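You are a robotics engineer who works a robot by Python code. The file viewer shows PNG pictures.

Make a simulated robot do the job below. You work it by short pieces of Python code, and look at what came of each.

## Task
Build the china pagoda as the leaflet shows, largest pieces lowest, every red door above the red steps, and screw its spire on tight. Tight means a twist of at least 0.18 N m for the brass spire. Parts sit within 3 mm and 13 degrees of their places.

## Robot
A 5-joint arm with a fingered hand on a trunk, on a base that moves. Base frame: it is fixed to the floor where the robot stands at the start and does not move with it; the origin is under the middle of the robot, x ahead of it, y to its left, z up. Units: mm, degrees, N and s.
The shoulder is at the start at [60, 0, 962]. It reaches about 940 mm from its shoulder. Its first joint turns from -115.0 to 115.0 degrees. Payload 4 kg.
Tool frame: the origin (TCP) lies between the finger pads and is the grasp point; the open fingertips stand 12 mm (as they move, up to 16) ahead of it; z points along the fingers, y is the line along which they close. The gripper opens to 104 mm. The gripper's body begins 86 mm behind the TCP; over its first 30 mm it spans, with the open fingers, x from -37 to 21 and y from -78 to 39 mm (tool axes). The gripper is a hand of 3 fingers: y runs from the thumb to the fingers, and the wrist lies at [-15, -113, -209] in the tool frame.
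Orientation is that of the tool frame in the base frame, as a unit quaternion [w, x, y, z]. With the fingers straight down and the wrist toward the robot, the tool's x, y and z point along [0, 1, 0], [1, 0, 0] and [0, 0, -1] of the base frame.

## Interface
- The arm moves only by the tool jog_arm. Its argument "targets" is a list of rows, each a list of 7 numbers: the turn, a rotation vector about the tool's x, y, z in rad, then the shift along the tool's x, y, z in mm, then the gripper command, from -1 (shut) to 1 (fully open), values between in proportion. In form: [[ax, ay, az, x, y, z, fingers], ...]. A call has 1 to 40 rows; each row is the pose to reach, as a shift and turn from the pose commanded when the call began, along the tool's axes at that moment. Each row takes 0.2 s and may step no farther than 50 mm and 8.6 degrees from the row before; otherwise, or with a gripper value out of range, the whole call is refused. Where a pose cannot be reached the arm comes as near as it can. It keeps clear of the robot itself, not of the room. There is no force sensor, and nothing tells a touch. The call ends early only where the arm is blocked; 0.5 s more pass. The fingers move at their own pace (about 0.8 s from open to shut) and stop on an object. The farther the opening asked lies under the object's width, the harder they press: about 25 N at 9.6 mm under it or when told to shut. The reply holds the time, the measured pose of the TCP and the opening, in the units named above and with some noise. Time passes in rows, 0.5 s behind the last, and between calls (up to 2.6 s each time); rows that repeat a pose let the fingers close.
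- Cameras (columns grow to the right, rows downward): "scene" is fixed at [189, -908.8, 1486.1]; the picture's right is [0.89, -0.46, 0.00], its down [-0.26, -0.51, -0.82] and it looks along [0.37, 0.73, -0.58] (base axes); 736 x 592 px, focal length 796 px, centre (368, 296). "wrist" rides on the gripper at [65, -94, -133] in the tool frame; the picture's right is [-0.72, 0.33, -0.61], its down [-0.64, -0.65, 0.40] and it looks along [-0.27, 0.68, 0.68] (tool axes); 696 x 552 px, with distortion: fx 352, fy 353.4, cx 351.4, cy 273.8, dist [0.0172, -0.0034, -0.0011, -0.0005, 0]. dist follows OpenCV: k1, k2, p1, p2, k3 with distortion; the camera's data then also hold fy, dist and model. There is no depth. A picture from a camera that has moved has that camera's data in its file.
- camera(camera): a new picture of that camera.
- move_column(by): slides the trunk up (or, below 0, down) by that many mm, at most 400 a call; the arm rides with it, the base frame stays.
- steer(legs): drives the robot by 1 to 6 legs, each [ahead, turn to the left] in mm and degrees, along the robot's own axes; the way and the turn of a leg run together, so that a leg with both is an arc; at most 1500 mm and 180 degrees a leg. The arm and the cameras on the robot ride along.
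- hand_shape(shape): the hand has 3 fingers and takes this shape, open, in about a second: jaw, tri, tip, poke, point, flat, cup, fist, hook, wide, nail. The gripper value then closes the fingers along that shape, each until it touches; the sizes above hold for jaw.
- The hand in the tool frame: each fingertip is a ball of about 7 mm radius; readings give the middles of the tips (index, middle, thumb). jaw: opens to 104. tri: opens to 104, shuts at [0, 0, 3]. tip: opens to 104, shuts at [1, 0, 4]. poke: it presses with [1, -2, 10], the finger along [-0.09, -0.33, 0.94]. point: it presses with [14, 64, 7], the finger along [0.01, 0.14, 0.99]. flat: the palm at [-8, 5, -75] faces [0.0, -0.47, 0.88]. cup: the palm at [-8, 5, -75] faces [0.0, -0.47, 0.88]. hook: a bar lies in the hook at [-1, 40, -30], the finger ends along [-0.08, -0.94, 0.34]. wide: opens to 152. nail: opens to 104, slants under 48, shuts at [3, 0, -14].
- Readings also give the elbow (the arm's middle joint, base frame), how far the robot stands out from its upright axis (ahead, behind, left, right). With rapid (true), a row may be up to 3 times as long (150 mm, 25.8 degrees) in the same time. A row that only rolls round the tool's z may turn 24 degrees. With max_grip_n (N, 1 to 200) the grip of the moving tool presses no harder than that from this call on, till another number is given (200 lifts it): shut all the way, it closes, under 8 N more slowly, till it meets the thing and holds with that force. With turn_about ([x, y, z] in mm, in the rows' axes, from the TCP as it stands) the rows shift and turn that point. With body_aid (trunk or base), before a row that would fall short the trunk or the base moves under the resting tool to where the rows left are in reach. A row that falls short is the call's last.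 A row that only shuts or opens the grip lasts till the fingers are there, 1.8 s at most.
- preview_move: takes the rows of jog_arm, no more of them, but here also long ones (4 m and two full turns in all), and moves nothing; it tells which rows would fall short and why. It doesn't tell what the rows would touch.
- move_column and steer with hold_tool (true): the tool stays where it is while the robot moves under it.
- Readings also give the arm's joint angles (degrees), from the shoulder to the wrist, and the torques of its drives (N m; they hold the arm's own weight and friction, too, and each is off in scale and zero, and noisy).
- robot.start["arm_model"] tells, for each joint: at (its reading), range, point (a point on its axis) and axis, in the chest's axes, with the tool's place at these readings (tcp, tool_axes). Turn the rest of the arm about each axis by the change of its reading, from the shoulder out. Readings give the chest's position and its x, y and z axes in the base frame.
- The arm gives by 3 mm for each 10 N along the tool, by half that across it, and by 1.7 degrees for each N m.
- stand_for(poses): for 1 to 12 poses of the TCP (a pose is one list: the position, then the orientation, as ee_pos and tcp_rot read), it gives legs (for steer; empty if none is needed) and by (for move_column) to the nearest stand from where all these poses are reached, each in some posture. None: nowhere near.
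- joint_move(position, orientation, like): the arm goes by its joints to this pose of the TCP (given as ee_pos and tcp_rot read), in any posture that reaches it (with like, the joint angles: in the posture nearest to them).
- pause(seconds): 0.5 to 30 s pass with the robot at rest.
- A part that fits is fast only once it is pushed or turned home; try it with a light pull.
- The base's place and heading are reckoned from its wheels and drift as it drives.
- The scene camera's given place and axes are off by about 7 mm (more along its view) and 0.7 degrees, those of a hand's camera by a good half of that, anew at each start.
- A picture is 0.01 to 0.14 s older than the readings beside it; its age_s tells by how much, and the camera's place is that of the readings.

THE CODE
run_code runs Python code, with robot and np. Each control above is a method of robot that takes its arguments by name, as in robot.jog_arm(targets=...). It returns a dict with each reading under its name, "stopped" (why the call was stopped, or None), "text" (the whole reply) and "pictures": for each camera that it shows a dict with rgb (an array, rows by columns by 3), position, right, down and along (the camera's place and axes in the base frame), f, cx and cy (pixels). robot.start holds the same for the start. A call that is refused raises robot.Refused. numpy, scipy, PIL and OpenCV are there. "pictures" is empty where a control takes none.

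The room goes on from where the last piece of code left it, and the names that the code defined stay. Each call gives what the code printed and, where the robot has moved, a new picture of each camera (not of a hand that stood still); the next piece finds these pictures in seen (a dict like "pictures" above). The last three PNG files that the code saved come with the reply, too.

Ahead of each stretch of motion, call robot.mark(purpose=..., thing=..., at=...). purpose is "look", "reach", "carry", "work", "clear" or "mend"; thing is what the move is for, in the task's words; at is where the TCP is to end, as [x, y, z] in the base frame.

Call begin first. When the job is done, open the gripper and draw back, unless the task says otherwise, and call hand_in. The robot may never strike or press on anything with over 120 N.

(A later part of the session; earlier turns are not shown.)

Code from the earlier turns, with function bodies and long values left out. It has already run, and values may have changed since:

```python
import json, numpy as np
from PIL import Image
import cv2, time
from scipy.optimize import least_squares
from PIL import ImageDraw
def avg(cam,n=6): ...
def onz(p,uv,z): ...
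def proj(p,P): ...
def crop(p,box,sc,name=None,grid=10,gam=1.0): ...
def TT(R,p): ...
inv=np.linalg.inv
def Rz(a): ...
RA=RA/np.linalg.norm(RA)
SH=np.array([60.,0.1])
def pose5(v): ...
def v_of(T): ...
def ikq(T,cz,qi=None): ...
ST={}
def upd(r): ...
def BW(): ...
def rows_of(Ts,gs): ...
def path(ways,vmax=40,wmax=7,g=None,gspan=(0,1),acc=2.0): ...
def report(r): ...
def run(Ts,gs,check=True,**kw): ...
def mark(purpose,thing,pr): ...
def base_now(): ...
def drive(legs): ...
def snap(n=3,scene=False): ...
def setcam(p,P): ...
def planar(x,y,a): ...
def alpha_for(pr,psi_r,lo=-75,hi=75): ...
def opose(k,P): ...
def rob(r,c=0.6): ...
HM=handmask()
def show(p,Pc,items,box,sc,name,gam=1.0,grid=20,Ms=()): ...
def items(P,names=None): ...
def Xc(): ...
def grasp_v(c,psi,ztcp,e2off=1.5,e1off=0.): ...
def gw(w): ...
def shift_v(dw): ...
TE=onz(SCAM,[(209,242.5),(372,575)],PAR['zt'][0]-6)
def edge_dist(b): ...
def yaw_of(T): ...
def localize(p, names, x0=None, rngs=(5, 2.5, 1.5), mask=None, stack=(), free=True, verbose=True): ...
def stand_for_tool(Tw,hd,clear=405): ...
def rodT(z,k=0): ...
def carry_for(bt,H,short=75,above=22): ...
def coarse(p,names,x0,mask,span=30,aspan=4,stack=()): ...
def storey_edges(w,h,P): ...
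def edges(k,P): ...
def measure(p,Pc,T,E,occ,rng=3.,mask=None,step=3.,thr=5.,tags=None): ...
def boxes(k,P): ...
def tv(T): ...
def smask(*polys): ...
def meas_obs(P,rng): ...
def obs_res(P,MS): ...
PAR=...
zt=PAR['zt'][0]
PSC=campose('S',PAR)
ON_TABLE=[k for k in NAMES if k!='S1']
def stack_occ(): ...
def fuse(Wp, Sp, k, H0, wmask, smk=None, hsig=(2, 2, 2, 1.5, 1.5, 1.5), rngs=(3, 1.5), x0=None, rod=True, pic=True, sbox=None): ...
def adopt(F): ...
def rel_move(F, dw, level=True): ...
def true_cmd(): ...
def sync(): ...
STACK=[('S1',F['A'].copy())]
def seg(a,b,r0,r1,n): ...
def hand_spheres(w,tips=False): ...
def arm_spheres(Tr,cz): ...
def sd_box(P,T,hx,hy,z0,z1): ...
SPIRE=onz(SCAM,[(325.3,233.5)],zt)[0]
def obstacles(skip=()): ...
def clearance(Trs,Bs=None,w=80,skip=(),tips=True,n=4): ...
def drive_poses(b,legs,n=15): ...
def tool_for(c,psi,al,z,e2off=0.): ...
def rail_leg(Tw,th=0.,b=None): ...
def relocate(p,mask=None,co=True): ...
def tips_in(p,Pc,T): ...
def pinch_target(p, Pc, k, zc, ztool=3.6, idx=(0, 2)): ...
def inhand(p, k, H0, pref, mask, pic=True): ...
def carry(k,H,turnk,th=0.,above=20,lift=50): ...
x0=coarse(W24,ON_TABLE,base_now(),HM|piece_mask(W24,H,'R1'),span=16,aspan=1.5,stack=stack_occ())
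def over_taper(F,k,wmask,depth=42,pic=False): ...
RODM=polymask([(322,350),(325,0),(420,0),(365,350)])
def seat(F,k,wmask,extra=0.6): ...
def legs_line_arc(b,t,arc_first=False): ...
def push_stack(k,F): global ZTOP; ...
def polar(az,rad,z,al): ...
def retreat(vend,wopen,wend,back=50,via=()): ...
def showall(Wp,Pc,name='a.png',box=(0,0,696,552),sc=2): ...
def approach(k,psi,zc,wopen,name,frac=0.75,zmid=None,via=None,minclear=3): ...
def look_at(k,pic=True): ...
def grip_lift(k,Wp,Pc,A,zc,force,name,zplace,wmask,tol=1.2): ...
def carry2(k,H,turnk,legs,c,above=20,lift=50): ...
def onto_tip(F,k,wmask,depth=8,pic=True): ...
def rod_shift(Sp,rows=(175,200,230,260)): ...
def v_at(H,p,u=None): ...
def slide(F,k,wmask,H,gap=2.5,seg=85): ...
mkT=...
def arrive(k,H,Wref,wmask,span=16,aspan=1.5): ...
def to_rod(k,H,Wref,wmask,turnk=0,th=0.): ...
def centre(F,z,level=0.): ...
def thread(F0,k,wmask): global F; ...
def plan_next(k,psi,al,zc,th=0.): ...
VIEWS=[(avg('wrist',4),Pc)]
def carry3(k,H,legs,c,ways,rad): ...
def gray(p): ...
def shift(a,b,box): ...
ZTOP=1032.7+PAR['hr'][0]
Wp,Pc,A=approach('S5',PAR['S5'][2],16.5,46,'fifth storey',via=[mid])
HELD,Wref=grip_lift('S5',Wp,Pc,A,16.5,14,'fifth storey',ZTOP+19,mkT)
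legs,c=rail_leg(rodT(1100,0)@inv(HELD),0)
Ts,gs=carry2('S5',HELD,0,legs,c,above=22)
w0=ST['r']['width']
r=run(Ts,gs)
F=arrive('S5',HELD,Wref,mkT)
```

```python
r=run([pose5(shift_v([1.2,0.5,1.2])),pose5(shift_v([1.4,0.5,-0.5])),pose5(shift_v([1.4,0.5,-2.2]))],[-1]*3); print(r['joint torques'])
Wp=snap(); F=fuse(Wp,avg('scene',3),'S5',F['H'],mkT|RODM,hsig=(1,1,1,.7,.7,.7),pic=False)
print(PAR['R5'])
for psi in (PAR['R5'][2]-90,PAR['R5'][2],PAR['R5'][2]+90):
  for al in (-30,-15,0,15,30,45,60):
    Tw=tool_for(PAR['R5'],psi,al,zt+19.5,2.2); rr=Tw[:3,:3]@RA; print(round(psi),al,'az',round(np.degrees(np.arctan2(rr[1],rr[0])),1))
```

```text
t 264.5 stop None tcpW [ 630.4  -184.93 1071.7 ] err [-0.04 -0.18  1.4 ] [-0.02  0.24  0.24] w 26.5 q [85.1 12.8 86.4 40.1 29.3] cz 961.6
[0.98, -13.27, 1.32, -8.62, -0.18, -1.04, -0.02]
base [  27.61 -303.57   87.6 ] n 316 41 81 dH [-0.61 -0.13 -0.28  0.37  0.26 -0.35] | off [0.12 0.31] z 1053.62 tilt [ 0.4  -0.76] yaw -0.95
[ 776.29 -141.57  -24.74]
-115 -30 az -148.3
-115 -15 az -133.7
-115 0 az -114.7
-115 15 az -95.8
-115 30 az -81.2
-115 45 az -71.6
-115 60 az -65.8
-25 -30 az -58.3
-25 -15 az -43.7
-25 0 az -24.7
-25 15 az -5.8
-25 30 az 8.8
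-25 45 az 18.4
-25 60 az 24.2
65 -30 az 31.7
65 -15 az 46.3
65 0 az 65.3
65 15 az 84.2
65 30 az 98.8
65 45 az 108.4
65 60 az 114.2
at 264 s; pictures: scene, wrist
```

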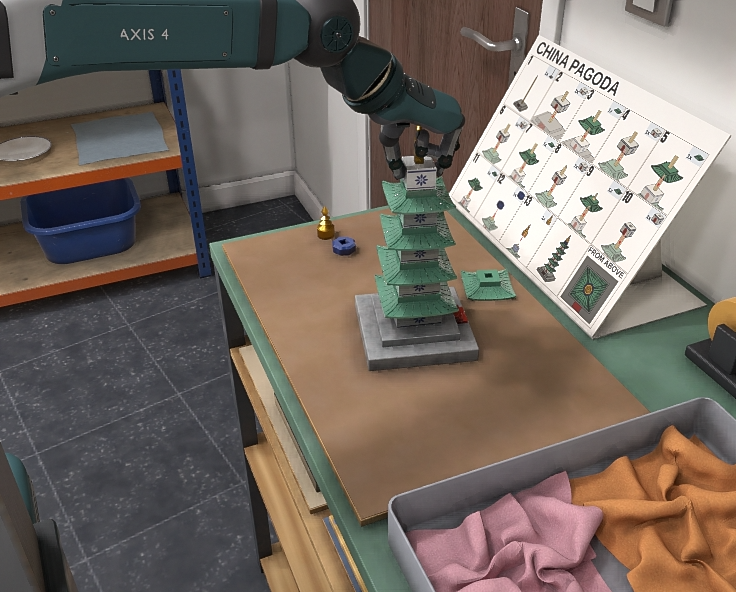

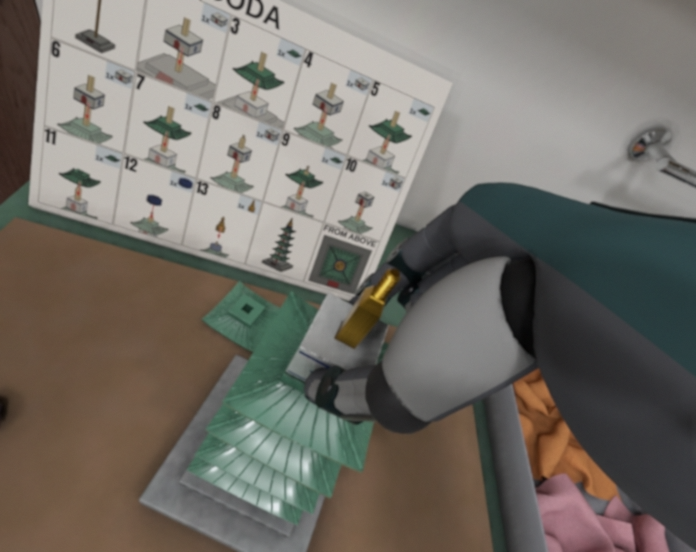

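```python
adopt(F); push_stack('S5',F); STACK[-1][1][2,3]=1052.5; ZTOP=1052.5+PAR['hs'][0]; print(ZTOP,TE)
for al in (10,5,0,-5,-10,-15):
    Tw=tool_for(PAR['R5'],PAR['R5'][2],al,zt+19.5,2.2); rr=Tw[:3,:3]@RA; az=np.degrees(np.arctan2(rr[1],rr[0]))
    for hd in (min(87,az+105),az+60):
        bt,t,j1=stand_for_tool(Tw,hd,clear=385); vg=v_of(inv(planar(*bt))@Tw)
        print(al,'az',round(az,1),'stand',bt.round(0),'t',t,'j1',round(j1),end=' ')
        clearance([pose5(vg+[0,0,dz,0,0]) for dz in (0,20,50,90)],[planar(*bt)]*4,w=41,skip=('R5',),n=5)
```

```text
1078.6094638930872 [[ 466.75  174.05  827.67]
 [ 410.69 -481.5   827.67]]
10 az -11.8 stand [ 58. -80.  87.] t 602.0 j1 99 clear [('R4', -35.9, 0, 1), ('R3', -30.5, 0, 3), ('S5', -18.4, 0, 58), ('S4', -18.0, 0, 1), ('S3', -6.2, 0, 3)] reach 630
10 az -11.8 stand [ 59. -72.  48.] t 564.0 j1 60 clear [('R4', -35.9, 0, 1), ('R3', -30.5, 0, 3), ('S5', -18.6, 0, 58), ('S4', -18.0, 0, 1), ('S3', -6.1, 0, 3)] reach 593
5 az -18.1 stand [66.  7. 87.] t 620.0 j1 105 clear [('R4', -20.0, 1, 2), ('R3', -18.2, 0, 3), ('S4', -1.4, 0, 1), ('S5', 1.2, 1, 1), ('S3', 5.3, 0, 3)] reach 648
5 az -18.1 stand [66. 13. 42.] t 576.0 j1 60 clear [('R4', -19.9, 1, 2), ('R3', -18.1, 0, 3), ('S4', -1.4, 0, 1), ('S5', 1.2, 1, 1), ('S3', 5.3, 0, 3)] reach 606
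0 az -24.7 stand [74. 99. 80.] t 641.0 j1 105 clear [('R3', -5.4, 0, 3), ('R4', -5.0, 1, 2), ('table', 8.5, 0, 47), ('S4', 14.4, 0, 2), ('S3', 17.3, 0, 3)] reach 669
0 az -24.7 stand [ 74. 106.  35.] t 598.0 j1 60 clear [('R3', -5.3, 0, 3), ('R4', -5.0, 1, 2), ('table', 8.5, 0, 43), ('S4', 14.4, 0, 2), ('S3', 17.3, 0, 3)] reach 627
-5 az -31.3 stand [ 82. 199.  74.] t 673.0 j1 105 clear [('R3', 7.5, 0, 3), ('table', 8.0, 0, 43), ('R4', 8.2, 1, 3), ('base', 22.1, 0, 38), ('R2', 25.7, 0, 7)] reach 699
-5 az -31.3 stand [ 83. 206.  29.] t 630.0 j1 60 clear [('R3', 7.5, 0, 3), ('table', 8.0, 0, 43), ('R4', 8.2, 1, 3), ('base', 22.1, 0, 38), ('R2', 25.7, 0, 7)] reach 658
-10 az -37.7 stand [102. 298.  67.] t 703.0 j1 105 clear [('table', 7.5, 0, 43), ('R3', 20.3, 0, 3), ('R4', 21.4, 1, 3), ('base', 22.5, 0, 38), ('R2', 33.5, 0, 7)] reach 728
-10 az -37.7 stand [104. 304.  22.] t 660.0 j1 60 clear [('table', 7.5, 0, 43), ('R3', 20.3, 0, 3), ('R4', 21.4, 1, 3), ('base', 22.5, 0, 38), ('R2', 33.5, 0, 7)] reach 687
-15 az -43.7 stand [142. 382.  61.] t 716.0 j1 105 clear [('table', 7.1, 0, 43), ('base', 23.0, 0, 38), ('R3', 33.1, 0, 3), ('R4', 34.7, 1, 3), ('leaflet', 39.8, 0, 43)] reach 740
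-15 az -43.7 stand [145. 387.  16.] t 672.0 j1 60 clear [('table', 7.1, 0, 43), ('base', 23.0, 0, 38), ('R3', 33.1, 0, 3), ('R4', 34.7, 1, 3), ('leaflet', 39.8, 0, 43)] reach 697
at 264 s; pictures: none, as the robot has not moved
```

```python
Sn=avg('scene',4); cam=setcam(Sn,PSC)
im=crop(Sn,(0,100,400,592),2.6,grid=50,gam=.75); d=ImageDraw.Draw(im)
def L_(X,c): d.line([tuple(u) for u in (proj(cam,np.array(X,float))-[0,100]+.5)*2.6],fill=c)
for y in range(-200,1500,200):
    L_([[x,y,0] for x in np.linspace(-400,1200,20)],(255,0,0)); d.text(tuple((proj(cam,np.array([[400,y,0.]]))[0]-[0,100])*2.6),str(y),fill=(255,255,0))
for x in range(0,1300,200): L_([[x,y,0] for y in np.linspace(-200,1400,20)],(0,255,0))
L_([[*TE[0][:2],z] for z in (0,827)],(0,255,255))
im.save('a.png')
print(onz(cam,np.array([[205.,276],[0,305],[260,560]]),0))
```

```text
[[ 725.   1321.27    0.  ]
 [  95.85 1474.56    0.  ]
 [ 478.58  186.34    0.  ]]
at 264 s; pictures: a.png
```

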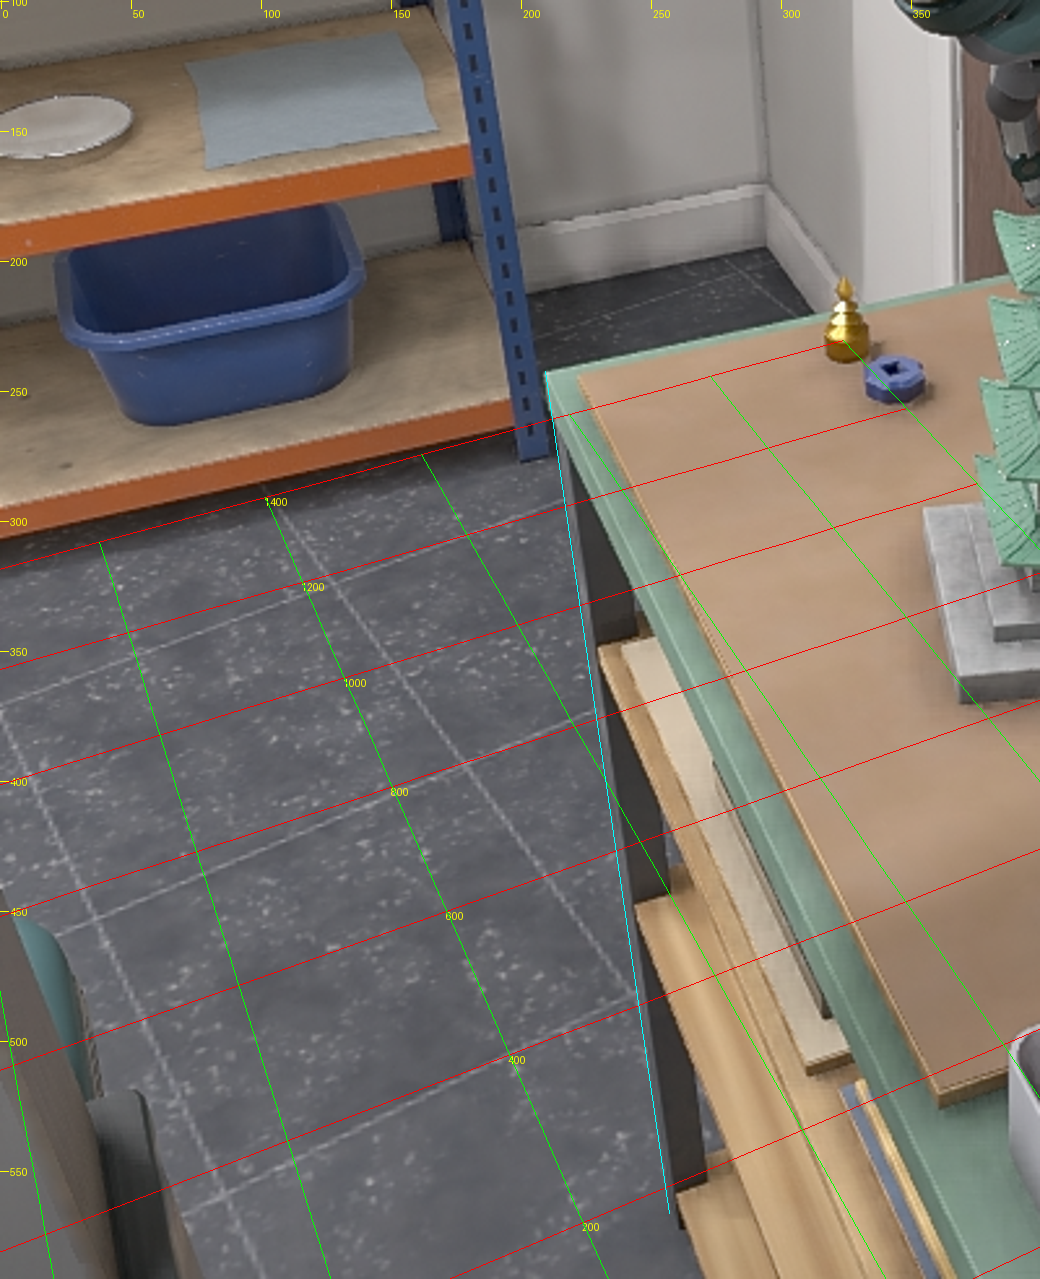

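```python
print(PAR['ring'],PAR['rg'],PAR['hw'],SPIRE)
def ortho(p,Pc,c,z,half=22,sc=20,gam=.6):
    cam=setcam(p,Pc); n=int(2*half*sc); g=(np.arange(n)+.5)/sc-half; X,Y=np.meshgrid(c[0]+g,c[1]-g)
    uv=proj(cam,np.c_[X.ravel(),Y.ravel(),np.full(n*n,z)]).astype(np.float32).reshape(n,n,2)
    im=cv2.remap(np.asarray(p['rgb'],np.float32),uv[...,0],uv[...,1],cv2.INTER_CUBIC); im=Image.fromarray((255*(im.clip(0,255)/255)**gam).astype(np.uint8)); d=ImageDraw.Draw(im)
    for t in range(-20,21,5):
        for u in range(-20,21,5): x,y=(t+half)*sc,(u+half)*sc; d.ellipse([x-1.5,y-1.5,x+1.5,y+1.5],fill=(255,0,0))
    return np.array(im)
Image.fromarray(np.hstack([ortho(p,Pc_,PAR['ring'],zt+PAR['rg'][0],sc=10) for p,Pc_ in VIEWS])).save('a.png')
crop(VIEWS[1][0],(190,195,340,305),8,gam=.7).save('b.png'); crop(VIEWS[2][0],(145,95,275,205),9,gam=.7).save('c.png')
```

```text
[638.64  44.32  -3.64] [15.32] [10.4] [635.1  101.85 832.69]
at 264 s; pictures: a.png, b.png, c.png
```

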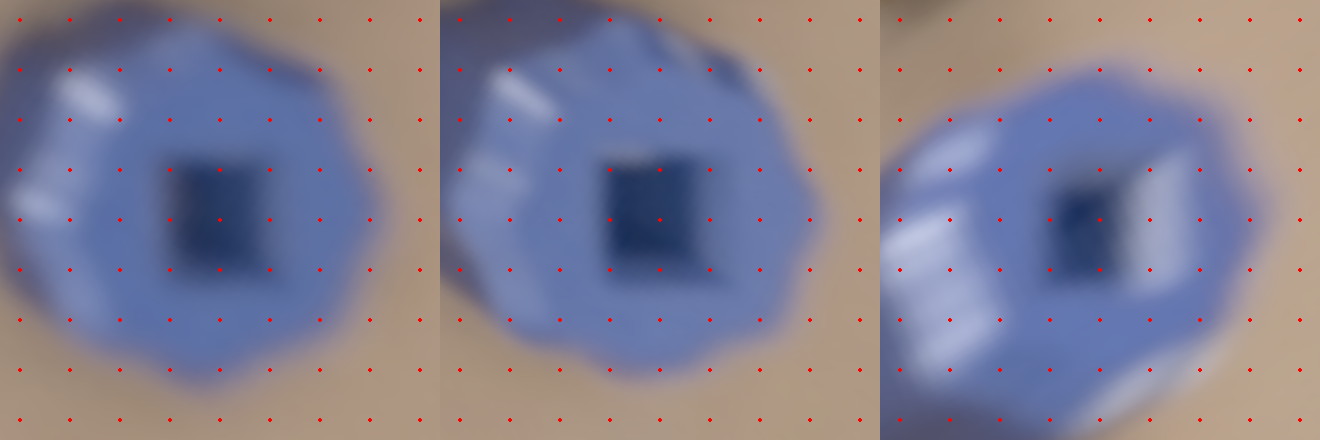

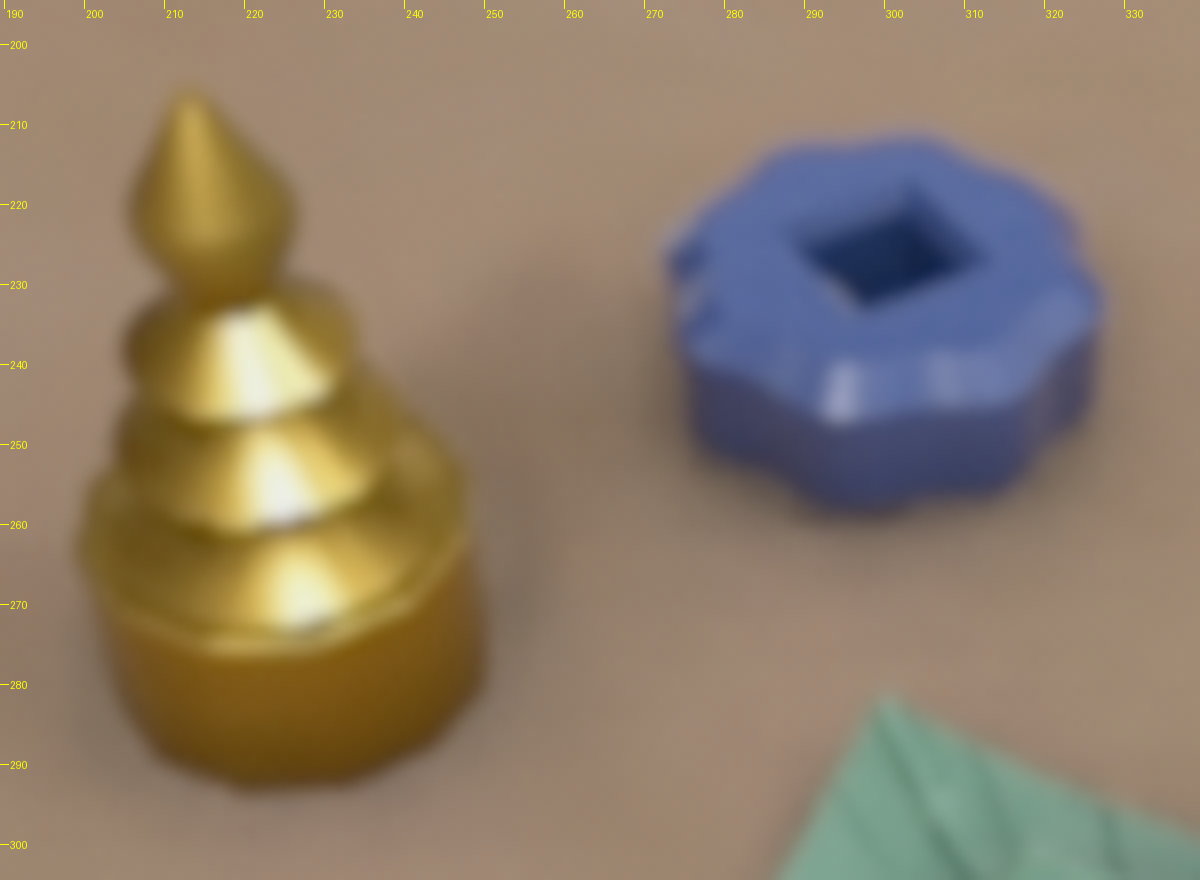

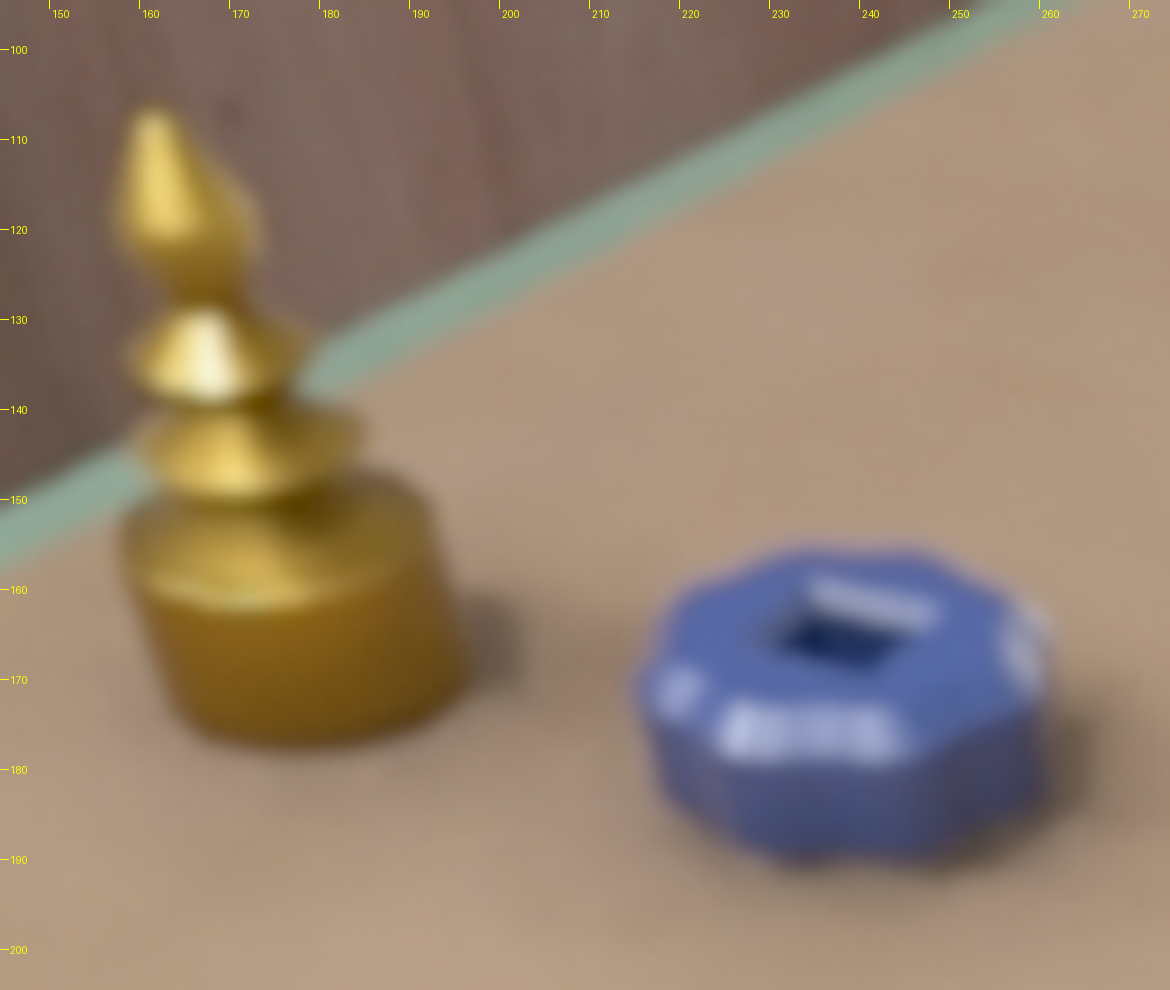

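```python
from scipy.ndimage import map_coordinates,gaussian_filter
from scipy.spatial import cKDTree
NT=96; TH=np.arange(NT)*2*np.pi/NT
def lathe(prof,sub=5,mod=1.):
    prof=np.array(prof,float); P=np.concatenate([np.linspace(a,b,sub,endpoint=False) for a,b in zip(prof,prof[1:])]+[prof[-1:]])
    R=P[:,:1]*mod*np.ones(NT); return np.stack([R*np.cos(TH),R*np.sin(TH),P[:,1:]*np.ones(NT)],-1)
def ring_pts(s):
    r0,a,h,c,cb=s; return lathe([(r0-cb,0),(r0,cb),(r0,h-c),(r0-c,h)],mod=1+a/r0*np.cos(8*TH))
def spire_pts(s):
    R,h,r1,z1,r2,z2,r3,z3,H=s
    return lathe([(R,0),(R,h),(R-1,h+1),(5.5,z1-2.5),(r1,z1),(4,z2-2),(r2,z2),(2.6,z2+5.5),(r3,z3),(.5,H)])
def feat(p,kind):
    I=np.asarray(p['rgb'],np.float32); s_=(I[...,0]-I[...,2])/(I[...,0]+I[...,2]+20)
    return s_ if kind=='spire' else -s_
def sil(cam,T,G,sc=4):
    uv=proj(cam,G.reshape(-1,3)@T[:3,:3].T+T[:3,3]); o=uv.min(0)-3; q=((uv-o)*sc).reshape(len(G),NT,2); m=np.zeros(np.ceil((uv.max(0)-o+3)*sc).astype(int)[::-1],np.uint8)
    Q=(q*16).round().astype(np.int32)
    for a in Q: cv2.fillPoly(m,[a],1,shift=4)
    for a,b in zip(Q,Q[1:]):
        for j in range(NT): cv2.fillConvexPoly(m,np.array([a[j-1],a[j],b[j],b[j-1]]),1,shift=4)
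    C=max(cv2.findContours(m,cv2.RETR_EXTERNAL,cv2.CHAIN_APPROX_NONE)[0],key=len)[:,0].astype(float)
    t=np.roll(C,-5,0)-np.roll(C,5,0); n=np.c_[-t[:,1],t[:,0]]; n/=np.linalg.norm(n,axis=1)[:,None]+1e-9
    if ((C-C.mean(0))*n).sum()<0: n=-n
    C,n=C[::5],n[::5]; idx=cKDTree(q.reshape(-1,2)).query(C+n*2)[1]
    return idx,n,uv[idx]
def silmeas(p,Pc,T,G,kind,rng,mask=None,thr=.03):
    cam=setcam(p,Pc); idx,n,u=sil(cam,T,G); f=gaussian_filter(feat(p,kind),.6); ts=np.arange(-rng-.5,rng+.51,.25)
    S=u[:,None]+n[:,None]*ts[:,None]; g=-np.gradient(map_coordinates(f,[S[...,1],S[...,0]],order=3,mode='nearest'),.25,axis=1); j=g.argmax(1)
    ok=(j>1)&(j<len(ts)-2)&(g.max(1)>thr)
    if mask is not None: ok&=~mask[u[:,1].round().astype(int).clip(0,mask.shape[0]-1),u[:,0].round().astype(int).clip(0,mask.shape[1]-1)]
    return idx[ok],n[ok],(u+n*ts[j][:,None])[ok]
def silres(p,Pc,T,G,M):
    idx,n,e=M
    if not len(idx): return np.zeros(0)
    return ((proj(setcam(p,Pc),G.reshape(-1,3)[idx]@T[:3,:3].T+T[:3,3])-e)*n).sum(1)
def silshow(p,Pc,T,G,M=None,half=40,sc=6,gam=.7):
    cam=setcam(p,Pc); idx,n,u=sil(cam,T,G); c=((u.max(0)+u.min(0))/2).astype(int); box=(c[0]-half,c[1]-half,c[0]+half,c[1]+half); box=tuple(np.array(box)+np.tile(np.maximum(0,-np.array(box[:2])),2))
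    im=crop(p,box,sc,grid=20,gam=gam); d=ImageDraw.Draw(im); d.line([tuple(a) for a in (np.r_[u,u[:1]]-box[:2]+.5)*sc],fill=(255,0,0))
    if M is not None:
        for a in (M[2]-box[:2]+.5)*sc: d.ellipse([a[0]-1,a[1]-1,a[0]+1,a[1]+1],fill=(0,255,255))
    return np.array(im.resize((2*half*sc,)*2))
VV=VIEWS+[(Sn,PSC)]
def fit_shape(fn,kind,x0,s0,ssig,VV,rngs=(4,3,2,1.5)):
    x=np.r_[x0,s0,np.zeros(2*len(VV))]; ns=len(s0)
    Tf=lambda x,i:TT(Rz(x[2]),[x[0]+x[3+ns+2*i],x[1]+x[4+ns+2*i],zt])
    for rng in rngs:
        G=fn(x[3:3+ns]); Ms=[silmeas(p,Pc,Tf(x,i),G,kind,rng) for i,(p,Pc) in enumerate(VV)]
        def f(x):
            G=fn(x[3:3+ns]); return np.concatenate([rob(silres(p,Pc,Tf(x,i),G,M),.6)/.6 for i,((p,Pc),M) in enumerate(zip(VV,Ms))]+[(x[3:3+ns]-s0)/ssig,x[3+ns:]/.3,[(x[2]-x0[2])/20]])
        x=least_squares(f,x).x
    print(x); G=fn(x[3:3+ns])
    return x,np.hstack([silshow(p,Pc,Tf(x,i),G,M,half=hf,sc=sc) for i,((p,Pc),M,hf,sc) in enumerate(zip(VV,Ms,(30,48,40,20),(8,5,6,12)))])
xr,ia=fit_shape(ring_pts,'ring',PAR['ring'],np.array([16.6,.7,15.3,2.5,1.5]),np.array([2,1,1,1,1]),VV)
xs,ib=fit_shape(spire_pts,'spire',[635.1,101.9,0],np.array([12.3,14,9,22.5,7,30,5,41,52]),2.,VV)
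Image.fromarray(np.vstack([ia,ib])).save('a.png')
```

```text
[639.07  44.51   1.96  17.12   0.6   15.19   2.29   2.59  -0.1   -0.12  -0.25  -0.05   0.25  -0.18   0.11   0.35]
[634.17  98.69  -1.21  12.98  15.07   9.19  23.15   7.25  30.61   4.91  42.19  52.24   0.05  -0.11  -0.16  -0.11   0.42   0.22  -0.31   0.  ]
at 264 s; pictures: a.png
```

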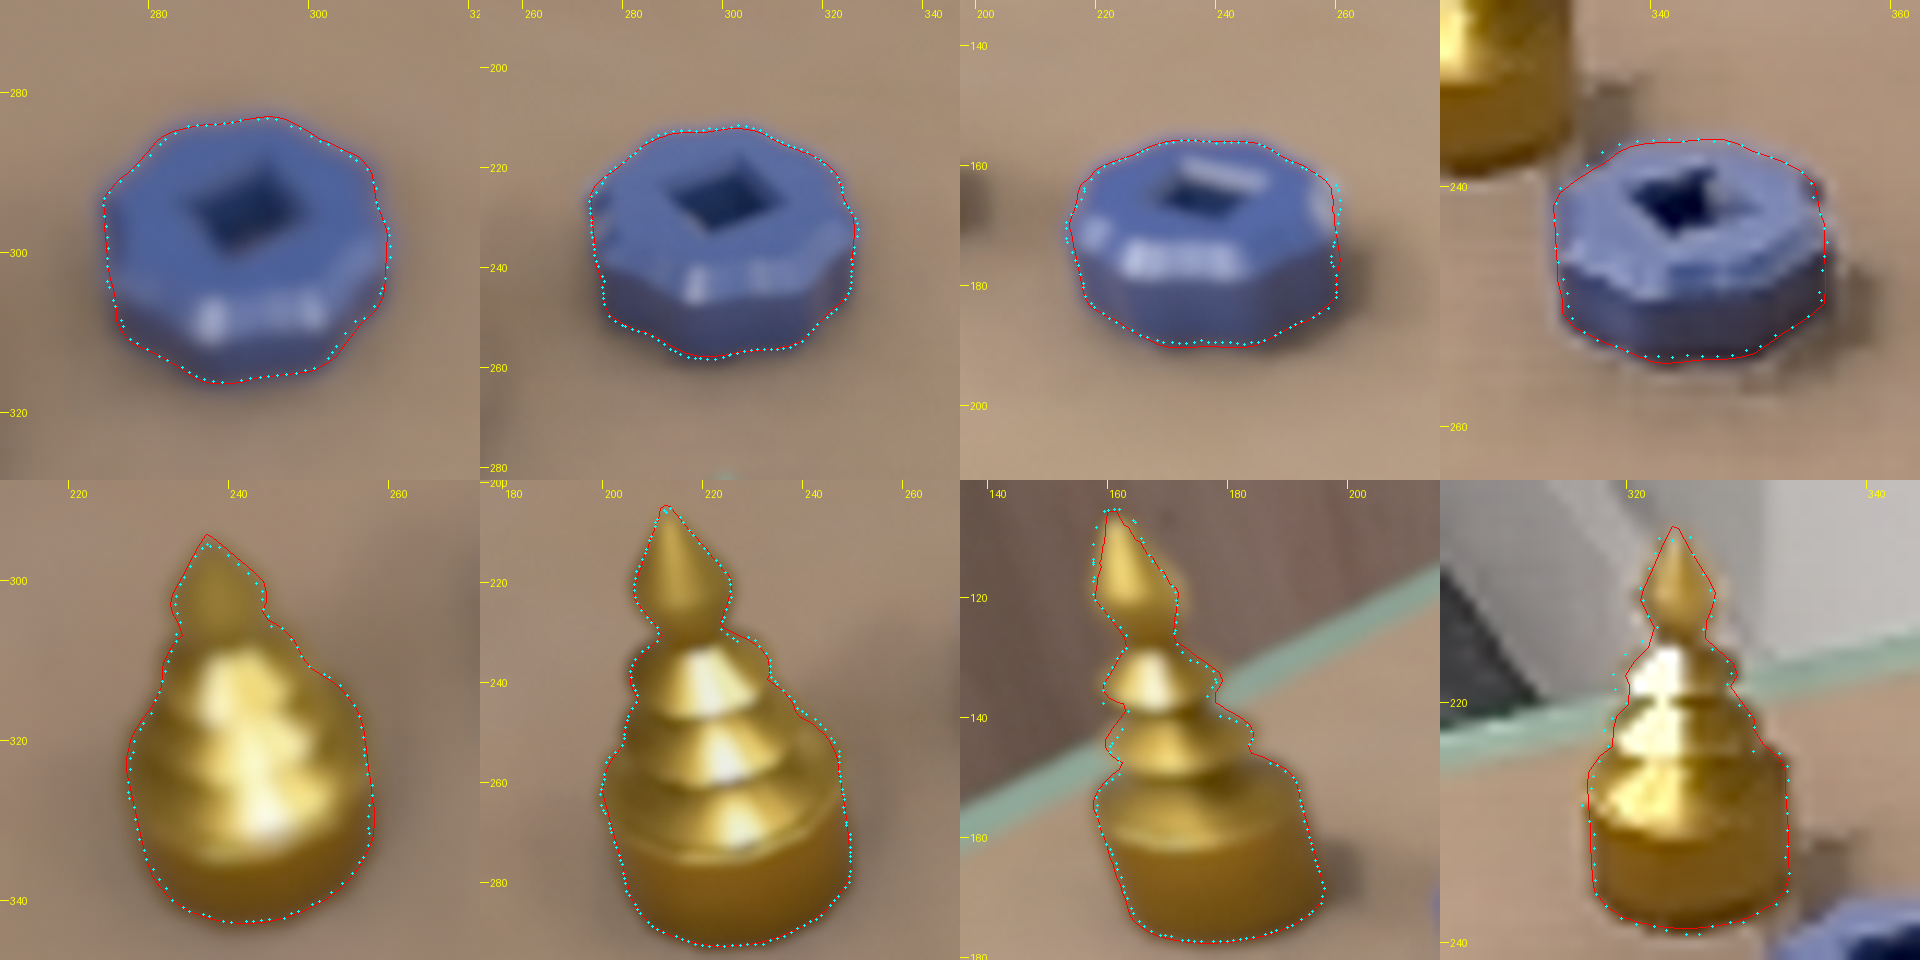

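```python
RS=xr[3:8].copy(); SS=xs[3:12].copy(); GR=ring_pts(RS); GS=spire_pts(SS); PAR['ring']=xr[:3].copy(); SPIRE=np.r_[xs[:2],zt]
def az_of(Tw): rr=Tw[:3,:3]@RA; return np.degrees(np.arctan2(rr[1],rr[0]))
def ring_yaw_err(c,psi):
    Bi=inv(planar(*c)); pr=(Bi@np.r_[PAR['ring'][:2],zt+11,1])[:3]; al=alpha_for(pr,psi-c[2]); Tw=tool_for(PAR['ring'],psi,al,zt+11)
    H=inv(Tw)@opose('ring',PAR); A=planar(*c)@pose5(carry_for(c,H,short=0))@H
    return round(al,1),round(yaw_of(A)-PAR['base'][2],1)
for al in (-8,-10):
    Tw=tool_for(PAR['R5'],PAR['R5'][2],al,zt+19.5,2.2); H=inv(Tw)@opose('R5',PAR)
    for hd in (70,60,50,40,30):
        bt,t,j1=stand_for_tool(Tw,hd,clear=378); vg=v_of(inv(planar(*bt))@Tw)
        print('al',al,'P',bt.round(0),'t',t,'j1',round(j1),end=' | ')
        lg,c=rail_leg(rodT(1100,0)@inv(H),0,b=bt); print('      ring',ring_yaw_err(c,PAR['ring'][2]-22.5))
    cz0=ST['cz']; ST['cz']=1100; clearance([pose5(vg+[0,0,dz,0,0]) for dz in (0,20,50,90)],[planar(*bt)]*4,w=41,skip=('R5',),n=5); ST['cz']=cz0
```

```text
al -8 P [ 97. 256.  70.] t 686.0 j1 105 | leg -183 0 to [34.55 83.92 70.  ] edge 423 wrist dist 546 joint1 100.1
      ring (6.9, np.float64(1.8))
al -8 P [ 97. 254.  60.] t 675.0 j1 95 | leg -179 0 to [ 7.06 98.77 60.  ] edge 452 wrist dist 567 joint1 90.1
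      ring (6.5, np.float64(2.5))
al -8 P [ 97. 254.  50.] t 664.0 j1 85 | leg -181 0 to [-19.21 115.02  50.  ] edge 479 wrist dist 588 joint1 80.1
      ring (6.1, np.float64(3.1))
al -8 P [ 97. 256.  40.] t 655.0 j1 75 | leg -189 0 to [-47.52 134.52  40.  ] edge 509 wrist dist 612 joint1 70.1
      ring (5.6, np.float64(3.7))
al -8 P [ 98. 259.  30.] t 646.0 j1 65 | leg -204 0 to [-78.07 157.31  30.  ] edge 541 wrist dist 640 joint1 60.1
      ring (5.1, np.float64(4.5))
clear [('table', 7.7, 0, 43), ('R3', 15.2, 0, 3), ('R4', 16.1, 1, 3), ('base', 22.4, 0, 38), ('R2', 30.4, 0, 7)] reach 648
al -10 P [108. 295.  70.] t 699.0 j1 108 | leg -190 0 to [ 42.62 115.63  70.  ] edge 418 wrist dist 554 joint1 102.6
      ring (4.6, np.float64(2.3))
al -10 P [107. 292.  60.] t 688.0 j1 98 | leg -185 0 to [ 14.44 132.01  60.  ] edge 447 wrist dist 577 joint1 92.6
      ring (4.2, np.float64(3.0))
al -10 P [107. 292.  50.] t 677.0 j1 88 | leg -185 0 to [-12.1  149.49  50.  ] edge 475 wrist dist 598 joint1 82.6
      ring (3.8, np.float64(3.6))
al -10 P [108. 293.  40.] t 667.0 j1 78 | leg -192 0 to [-39.31 169.55  40.  ] edge 504 wrist dist 621 joint1 72.6
      ring (3.3, np.float64(4.2))
al -10 P [109. 296.  30.] t 658.0 j1 68 | leg -205 0 to [-69.02 193.28  30.  ] edge 535 wrist dist 650 joint1 62.6
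      ring (2.9, np.float64(4.9))
clear [('table', 7.5, 0, 43), ('R3', 20.3, 0, 3), ('R4', 21.4, 1, 3), ('base', 22.5, 0, 38), ('R2', 33.5, 0, 7)] reach 660
at 264 s; pictures: none, as the robot has not moved
```

```python
Tw=tool_for(PAR['R5'],PAR['R5'][2],-8.5,zt+19.5,2.2); bt,t,j1=stand_for_tool(Tw,58,clear=378); legs=legs_line_arc(base_now(),bt); print(bt,t,j1,legs)
Bs=drive_poses(base_now(),legs,40); print(min(edge_dist(B[:2,3]) for B in Bs))
T=pose5(shift_v([0,0,120])); cz0=ST['cz']; ST['cz']+=120; clearance([T]*len(Bs),Bs,w=44); ST['cz']=cz0
```

```text
[ 99.14 263.34  58.  ] 676.0 93.8339341092022 [[np.float64(388.82968780677027), 0], [np.float64(188.86577710934242), np.float64(-29.598035242458593)]]
378.2996493983376
clear [('rod', 49.4, 2, 47), ('S5', 98.0, 3, 47), ('R4', 124.3, 3, 47), ('S4', 144.7, 3, 47)] reach 556
at 264 s; pictures: none, as the robot has not moved
```

```python
mark('clear','fifth storey',shift_v([0,0,120])[:3])
T=pose5(shift_v([0,0,-0.8])); r=run([T,T],[-1,gw(45)]); print(r['width'])
assert r['width']>40
r=robot.move_column(by=120); upd(r); ST['cmd']=pose5(shift_v([0,0,120])); report(r); sync()
robot.mark(purpose='reach',thing='fifth roof',at=[776,-142,852]); drive(legs); sync()
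Wp=snap(); x0=coarse(Wp,ON_TABLE,base_now(),HM,span=32,aspan=3,stack=stack_occ()); x,Pc,MM=localize(Wp,ON_TABLE,x0,rngs=(2.5,1.5),mask=HM,stack=stack_occ()); ST['D']=planar(*x[:3])@inv(ST['B']); print(base_now(),edge_dist(base_now()))
show(Wp,Pc,items(PAR,ON_TABLE)+[(T,edges(k,PAR)) for k,T in STACK[-2:]],(0,0,696,552),1.8,'a.png',gam=.8)
```

```text
t 265.9 stop None tcpW [ 630.71 -186.09 1069.7 ] err [-0.45  0.56  0.2 ] [-0.01  0.24  0.24] w 43.9 q [85.1 12.8 86.6 39.9 29.4] cz 961.6
43.9
t 267.9 stop None tcpW [ 631.93 -187.1  1189.6 ] err [-2.2  -0.47  0.1 ] [-0.01  0.24  0.24] w 43.9 q [85.1 12.8 86.6 39.8 29.3] cz 1081.5
Traceback (most recent call last):
  File "code113", line 4, in <module>
    r=robot.move_column(by=120); upd(r); ST['cmd']=pose5(shift_v([0,0,120])); report(r); sync()
                                                                                         ~~~~^^
  File "code35", line 3, in sync
    C,sd=true_cmd(); print('sync',C[:3,3]-ST['cmd'][:3,3],round(sd,2)); ST['cmd']=C
         ~~~~~~~~^^
  File "code34", line 9, in true_cmd
    A=np.array(A); Bv=np.array(Bv); a,b=A.mean(0),Bv.mean(0); R=ortho((Bv-b).T@(A-a)); T=TT(R,b-R@a)
                                                                ~~~~~^^^^^^^^^^^^^^^^
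TypeError: ortho() missing 3 required positional arguments: 'Pc', 'c', and 'z'
at 268 s; pictures: scene, wrist
```

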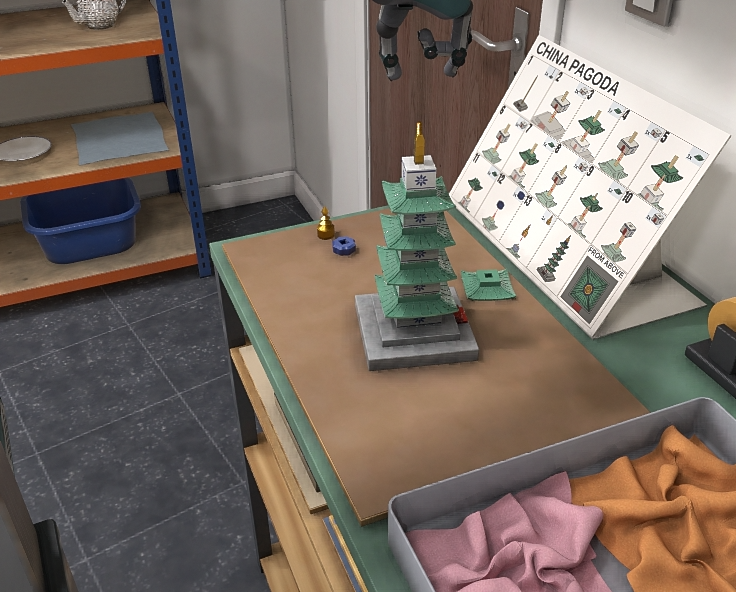

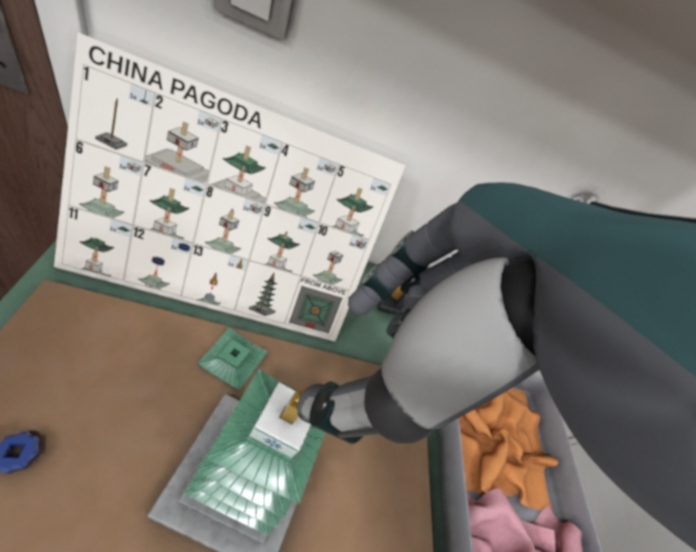

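```python
ortho_view=ortho
def ortho(M):
    U,_,Vt=np.linalg.svd(M); return U@np.diag([1,1,np.linalg.det(U@Vt)])@Vt
import types,dis
def gl(co):
    s={i.argval for i in dis.get_instructions(co) if i.opname=='LOAD_GLOBAL'}
    for c_ in co.co_consts:
        if isinstance(c_,types.CodeType): s|=gl(c_)
    return s
old=[f for f in list(globals().values()) if isinstance(f,types.FunctionType) and f.__code__.co_filename.startswith('code') and int(f.__code__.co_filename[4:])<76]
used=set().union(*[gl(f.__code__) for f in old])
mine='shift gray sil feat lathe TH NT RS SS GR GS L_ cam ia ib xs xr pics ims VV VIEWS WTHREAD plan_next carry3 az_of ring_pts spire_pts silmeas silres silshow fit_shape Sn cz0 H Tw T d c v al az mid mid2 vc vg bt t j1 hd clr lg X im p z y x i b nm cl cl2 dz w0 vend Bs fn f psi rr'.split()
print([(n,[f.__name__ for f in old if n in gl(f.__code__)]) for n in mine if n in used])
print([f.__name__ for f in old if 'ortho' in gl(f.__code__)])
sync()
```

```text
[('VIEWS', ['campose', 'vimg', 'priors', 'measure_all', 'edgeres', 'obs_res'])]
['meanT', 'true_cmd']
sync [-0.86 -0.82  0.38] 0.28
at 268 s; pictures: scene, wrist
```

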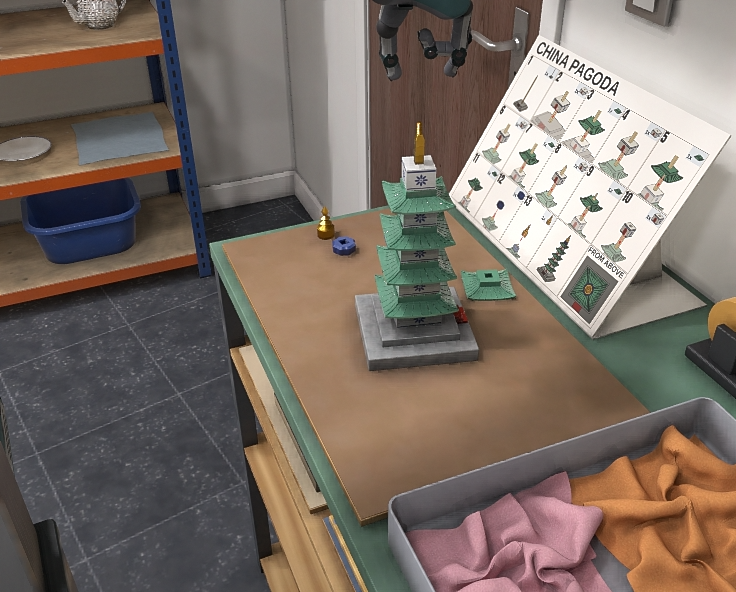

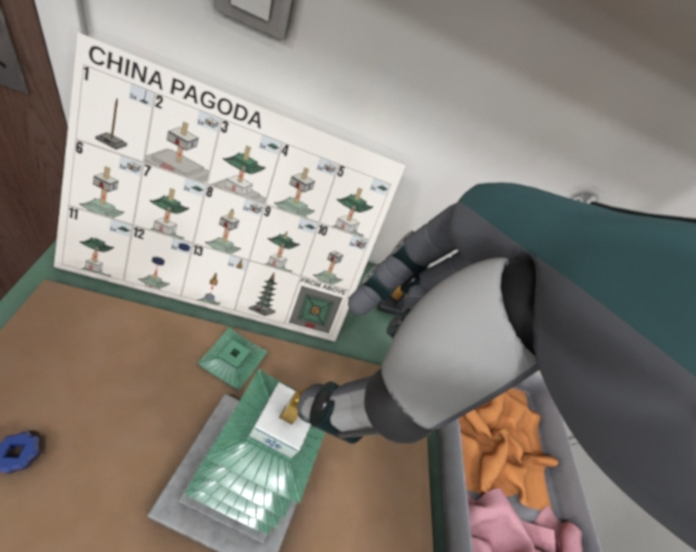

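```python
robot.mark(purpose='reach',thing='fifth roof',at=[776,-142,852]); drive(legs); sync()
Wp=snap(); x0=coarse(Wp,ON_TABLE,base_now(),HM,span=32,aspan=3,stack=stack_occ()); x,Pc,MM=localize(Wp,ON_TABLE,x0,rngs=(2.5,1.5),mask=HM,stack=stack_occ()); ST['D']=planar(*x[:3])@inv(ST['B']); print(base_now(),edge_dist(base_now()))
show(Wp,Pc,items(PAR,ON_TABLE)+[(T,edges(k,PAR)) for k,T in STACK[-2:]],(0,0,696,552),1.8,'a.png',gam=.8)
```

```text
aim [ 99.76 264.08  57.99] odo [ 97.65 265.85  57.51] stop None
t 271.9 stop None tcpW [ 679.31   64.7  1191.  ] err [0.41 0.04 1.12] [0.11 0.03 0.34] w 43.9 q [85.1 12.8 86.7 39.8 29.4] cz 1082.6
sync [ 0.34 -0.08 -0.27] 0.31
coarse [6.21 5.82 1.15] [-8.9 -8.9 -8.9 -8.9 -8.9]
loc [ 95.89 260.08  58.64] noise [-0.02  0.    0.06  0.01  0.02  0.01] n 88 med 0.165
[ 95.89 260.08  58.64] 380.7037324973806
at 272 s; pictures: scene, wrist, a.png
```

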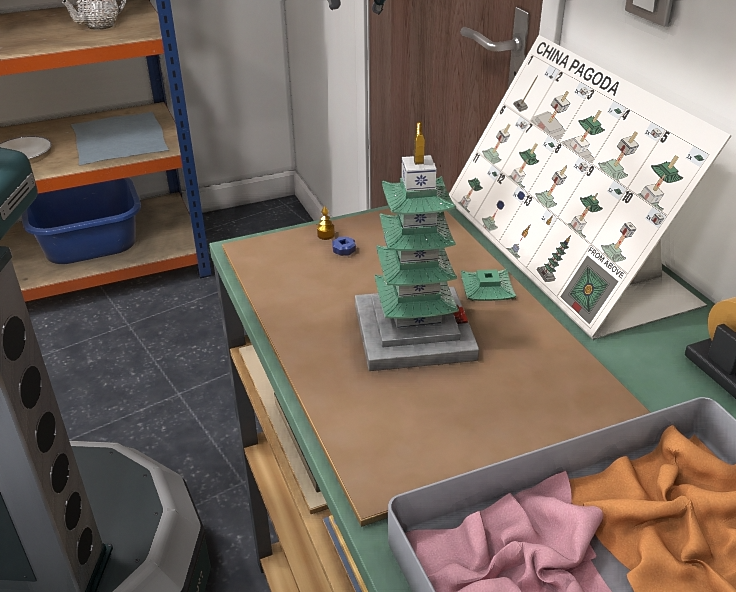

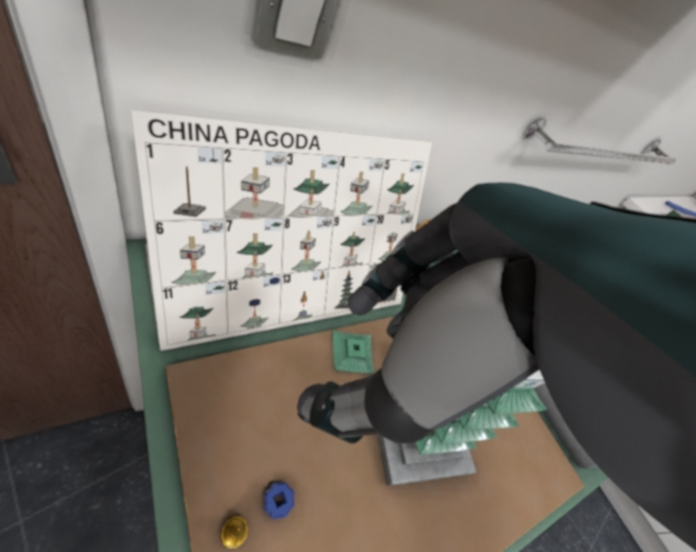

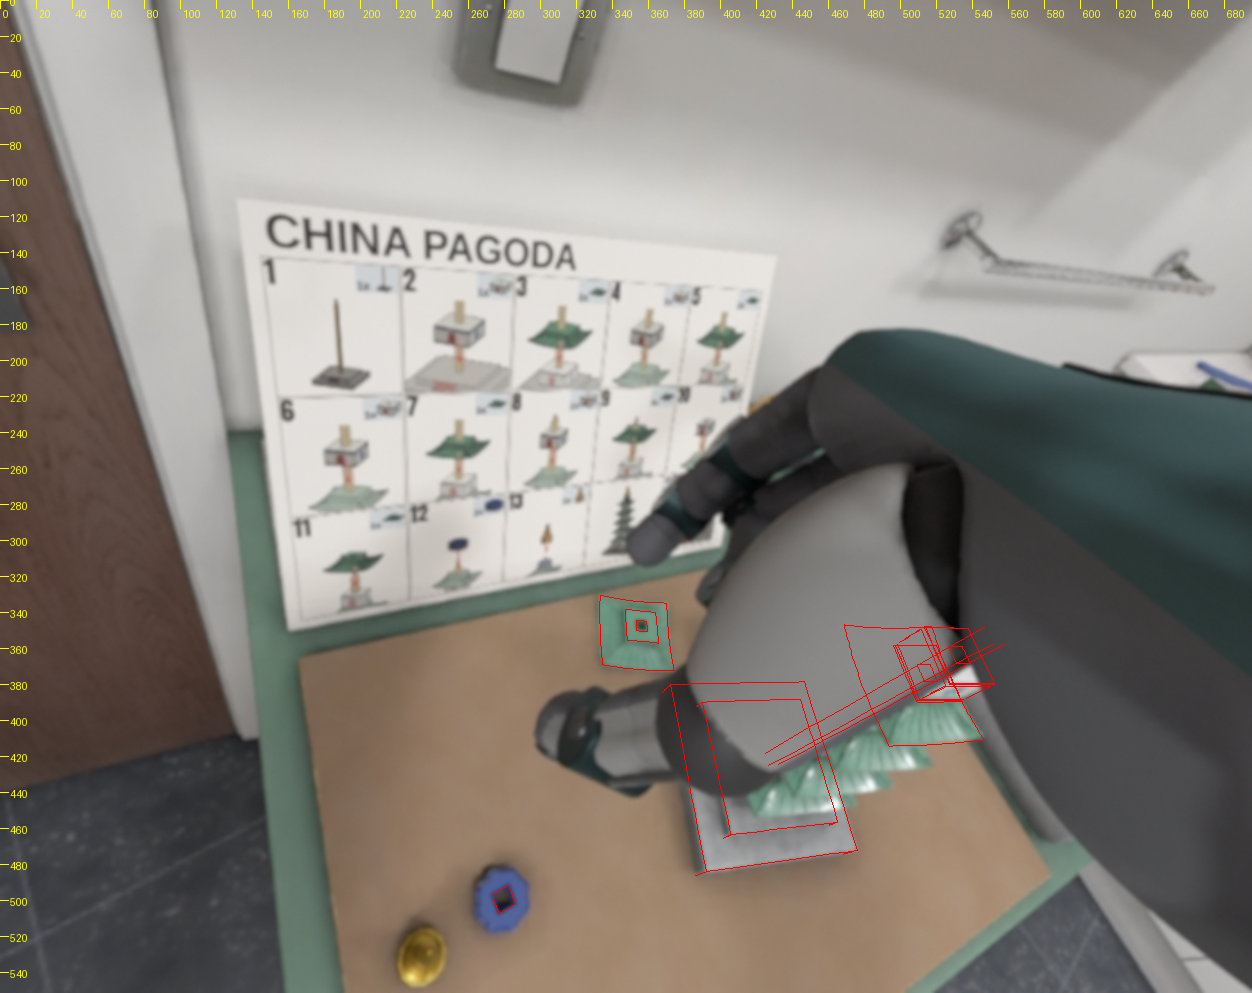

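```python
v,al=grasp_v(PAR['R5'],PAR['R5'][2],zt+19.5,2.2); d=v[:2]-SH; az=np.degrees(np.arctan2(d[1],d[0])); rad=np.linalg.norm(d); print(al,az,rad,ikq(pose5(v),ST['cz']))
v0=v_of(ST['cmd']); d=v0[:2]-SH; print(np.degrees(np.arctan2(d[1],d[0])),np.linalg.norm(d))
mid=polar(az+2.2,rad-25,zt+150,al+4)
Ts,gs=path([mid,v+[0,0,36,0,0],v+[0,0,9,0,0]],vmax=36); Ts+=[pose5(v)]
for i,T in enumerate(Ts):
    print(i,(BW()@T)[:3,3].round(0),end=' '); clearance([T],w=42,skip=('R5',),n=3)
pv=robot.preview_move(targets=rows_of(Ts,gs+[gs[-1]])); print(pv['text'])
```

```text
-8.251939224610382 -93.69592250672702 792.0259492862995 (array([ 94.17,  71.47,  39.8 ,  30.97, -13.56]), np.float64(0.005575388230108649))
-82.14194165736961 604.5821502812287
0 [ 687.   62. 1183.] clear [('rod', 208.9, 0, 29), ('S5', 223.5, 0, 29), ('R4', 229.2, 0, 47)] reach 562
1 [ 697.   46. 1170.] clear [('rod', 195.7, 0, 29), ('S5', 209.0, 0, 29), ('R4', 212.7, 0, 47)] reach 573
2 [ 712.   22. 1150.] clear [('rod', 178.6, 0, 29), ('R4', 187.6, 0, 47), ('S5', 187.6, 0, 29)] reach 589
3 [ 726.   -1. 1127.] clear [('R4', 162.8, 0, 47), ('rod', 166.2, 0, 29), ('S5', 168.7, 0, 46)] reach 605
4 [ 738.  -23. 1103.] clear [('R4', 141.3, 0, 47), ('rod', 151.3, 0, 11), ('S5', 154.4, 0, 46)] reach 619
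5 [ 749.  -44. 1077.] clear [('R4', 124.6, 0, 47), ('rod', 136.7, 0, 6), ('R3', 141.5, 0, 47)] reach 631
6 [ 758.  -64. 1050.] clear [('R4', 114.8, 0, 47), ('rod', 118.2, 0, 6), ('R3', 123.2, 0, 47)] reach 643
7 [ 765.  -83. 1021.] clear [('rod', 97.4, 0, 3), ('R4', 100.7, 0, 17), ('R3', 104.4, 0, 39)] reach 653
8 [ 770. -100.  991.] clear [('R4', 78.8, 0, 7), ('rod', 81.6, 0, 3), ('S5', 85.6, 0, 3)] reach 661
9 [ 773. -117.  961.] clear [('R4', 57.0, 0, 7), ('S5', 63.8, 0, 3), ('rod', 71.5, 0, 3)] reach 668
10 [ 775. -133.  930.] clear [('R4', 36.5, 0, 3), ('S5', 48.4, 0, 3), ('R3', 51.0, 0, 7)] reach 674
11 [ 775. -143.  896.] clear [('R4', 17.8, 0, 3), ('R3', 35.6, 0, 7), ('S4', 40.6, 0, 3)] reach 678
12 [ 775. -144.  873.] clear [('R4', 16.7, 0, 3), ('R3', 23.6, 0, 3), ('base', 27.6, 0, 39)] reach 678
13 [ 775. -144.  861.] clear [('table', 16.7, 0, 43), ('R3', 18.6, 0, 3), ('R4', 18.8, 0, 3)] reach 678
14 [ 775. -144.  852.] clear [('table', 7.7, 0, 43), ('R3', 15.9, 0, 3), ('R4', 19.8, 0, 2)] reach 678
every row is in reach
fingertips at the last pose, as now bent (base frame): [[785.0, -93.0, 848.0], [752.0, -82.0, 900.0], [728.0, -71.0, 849.0]]
at 272 s; pictures: scene, wrist
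```

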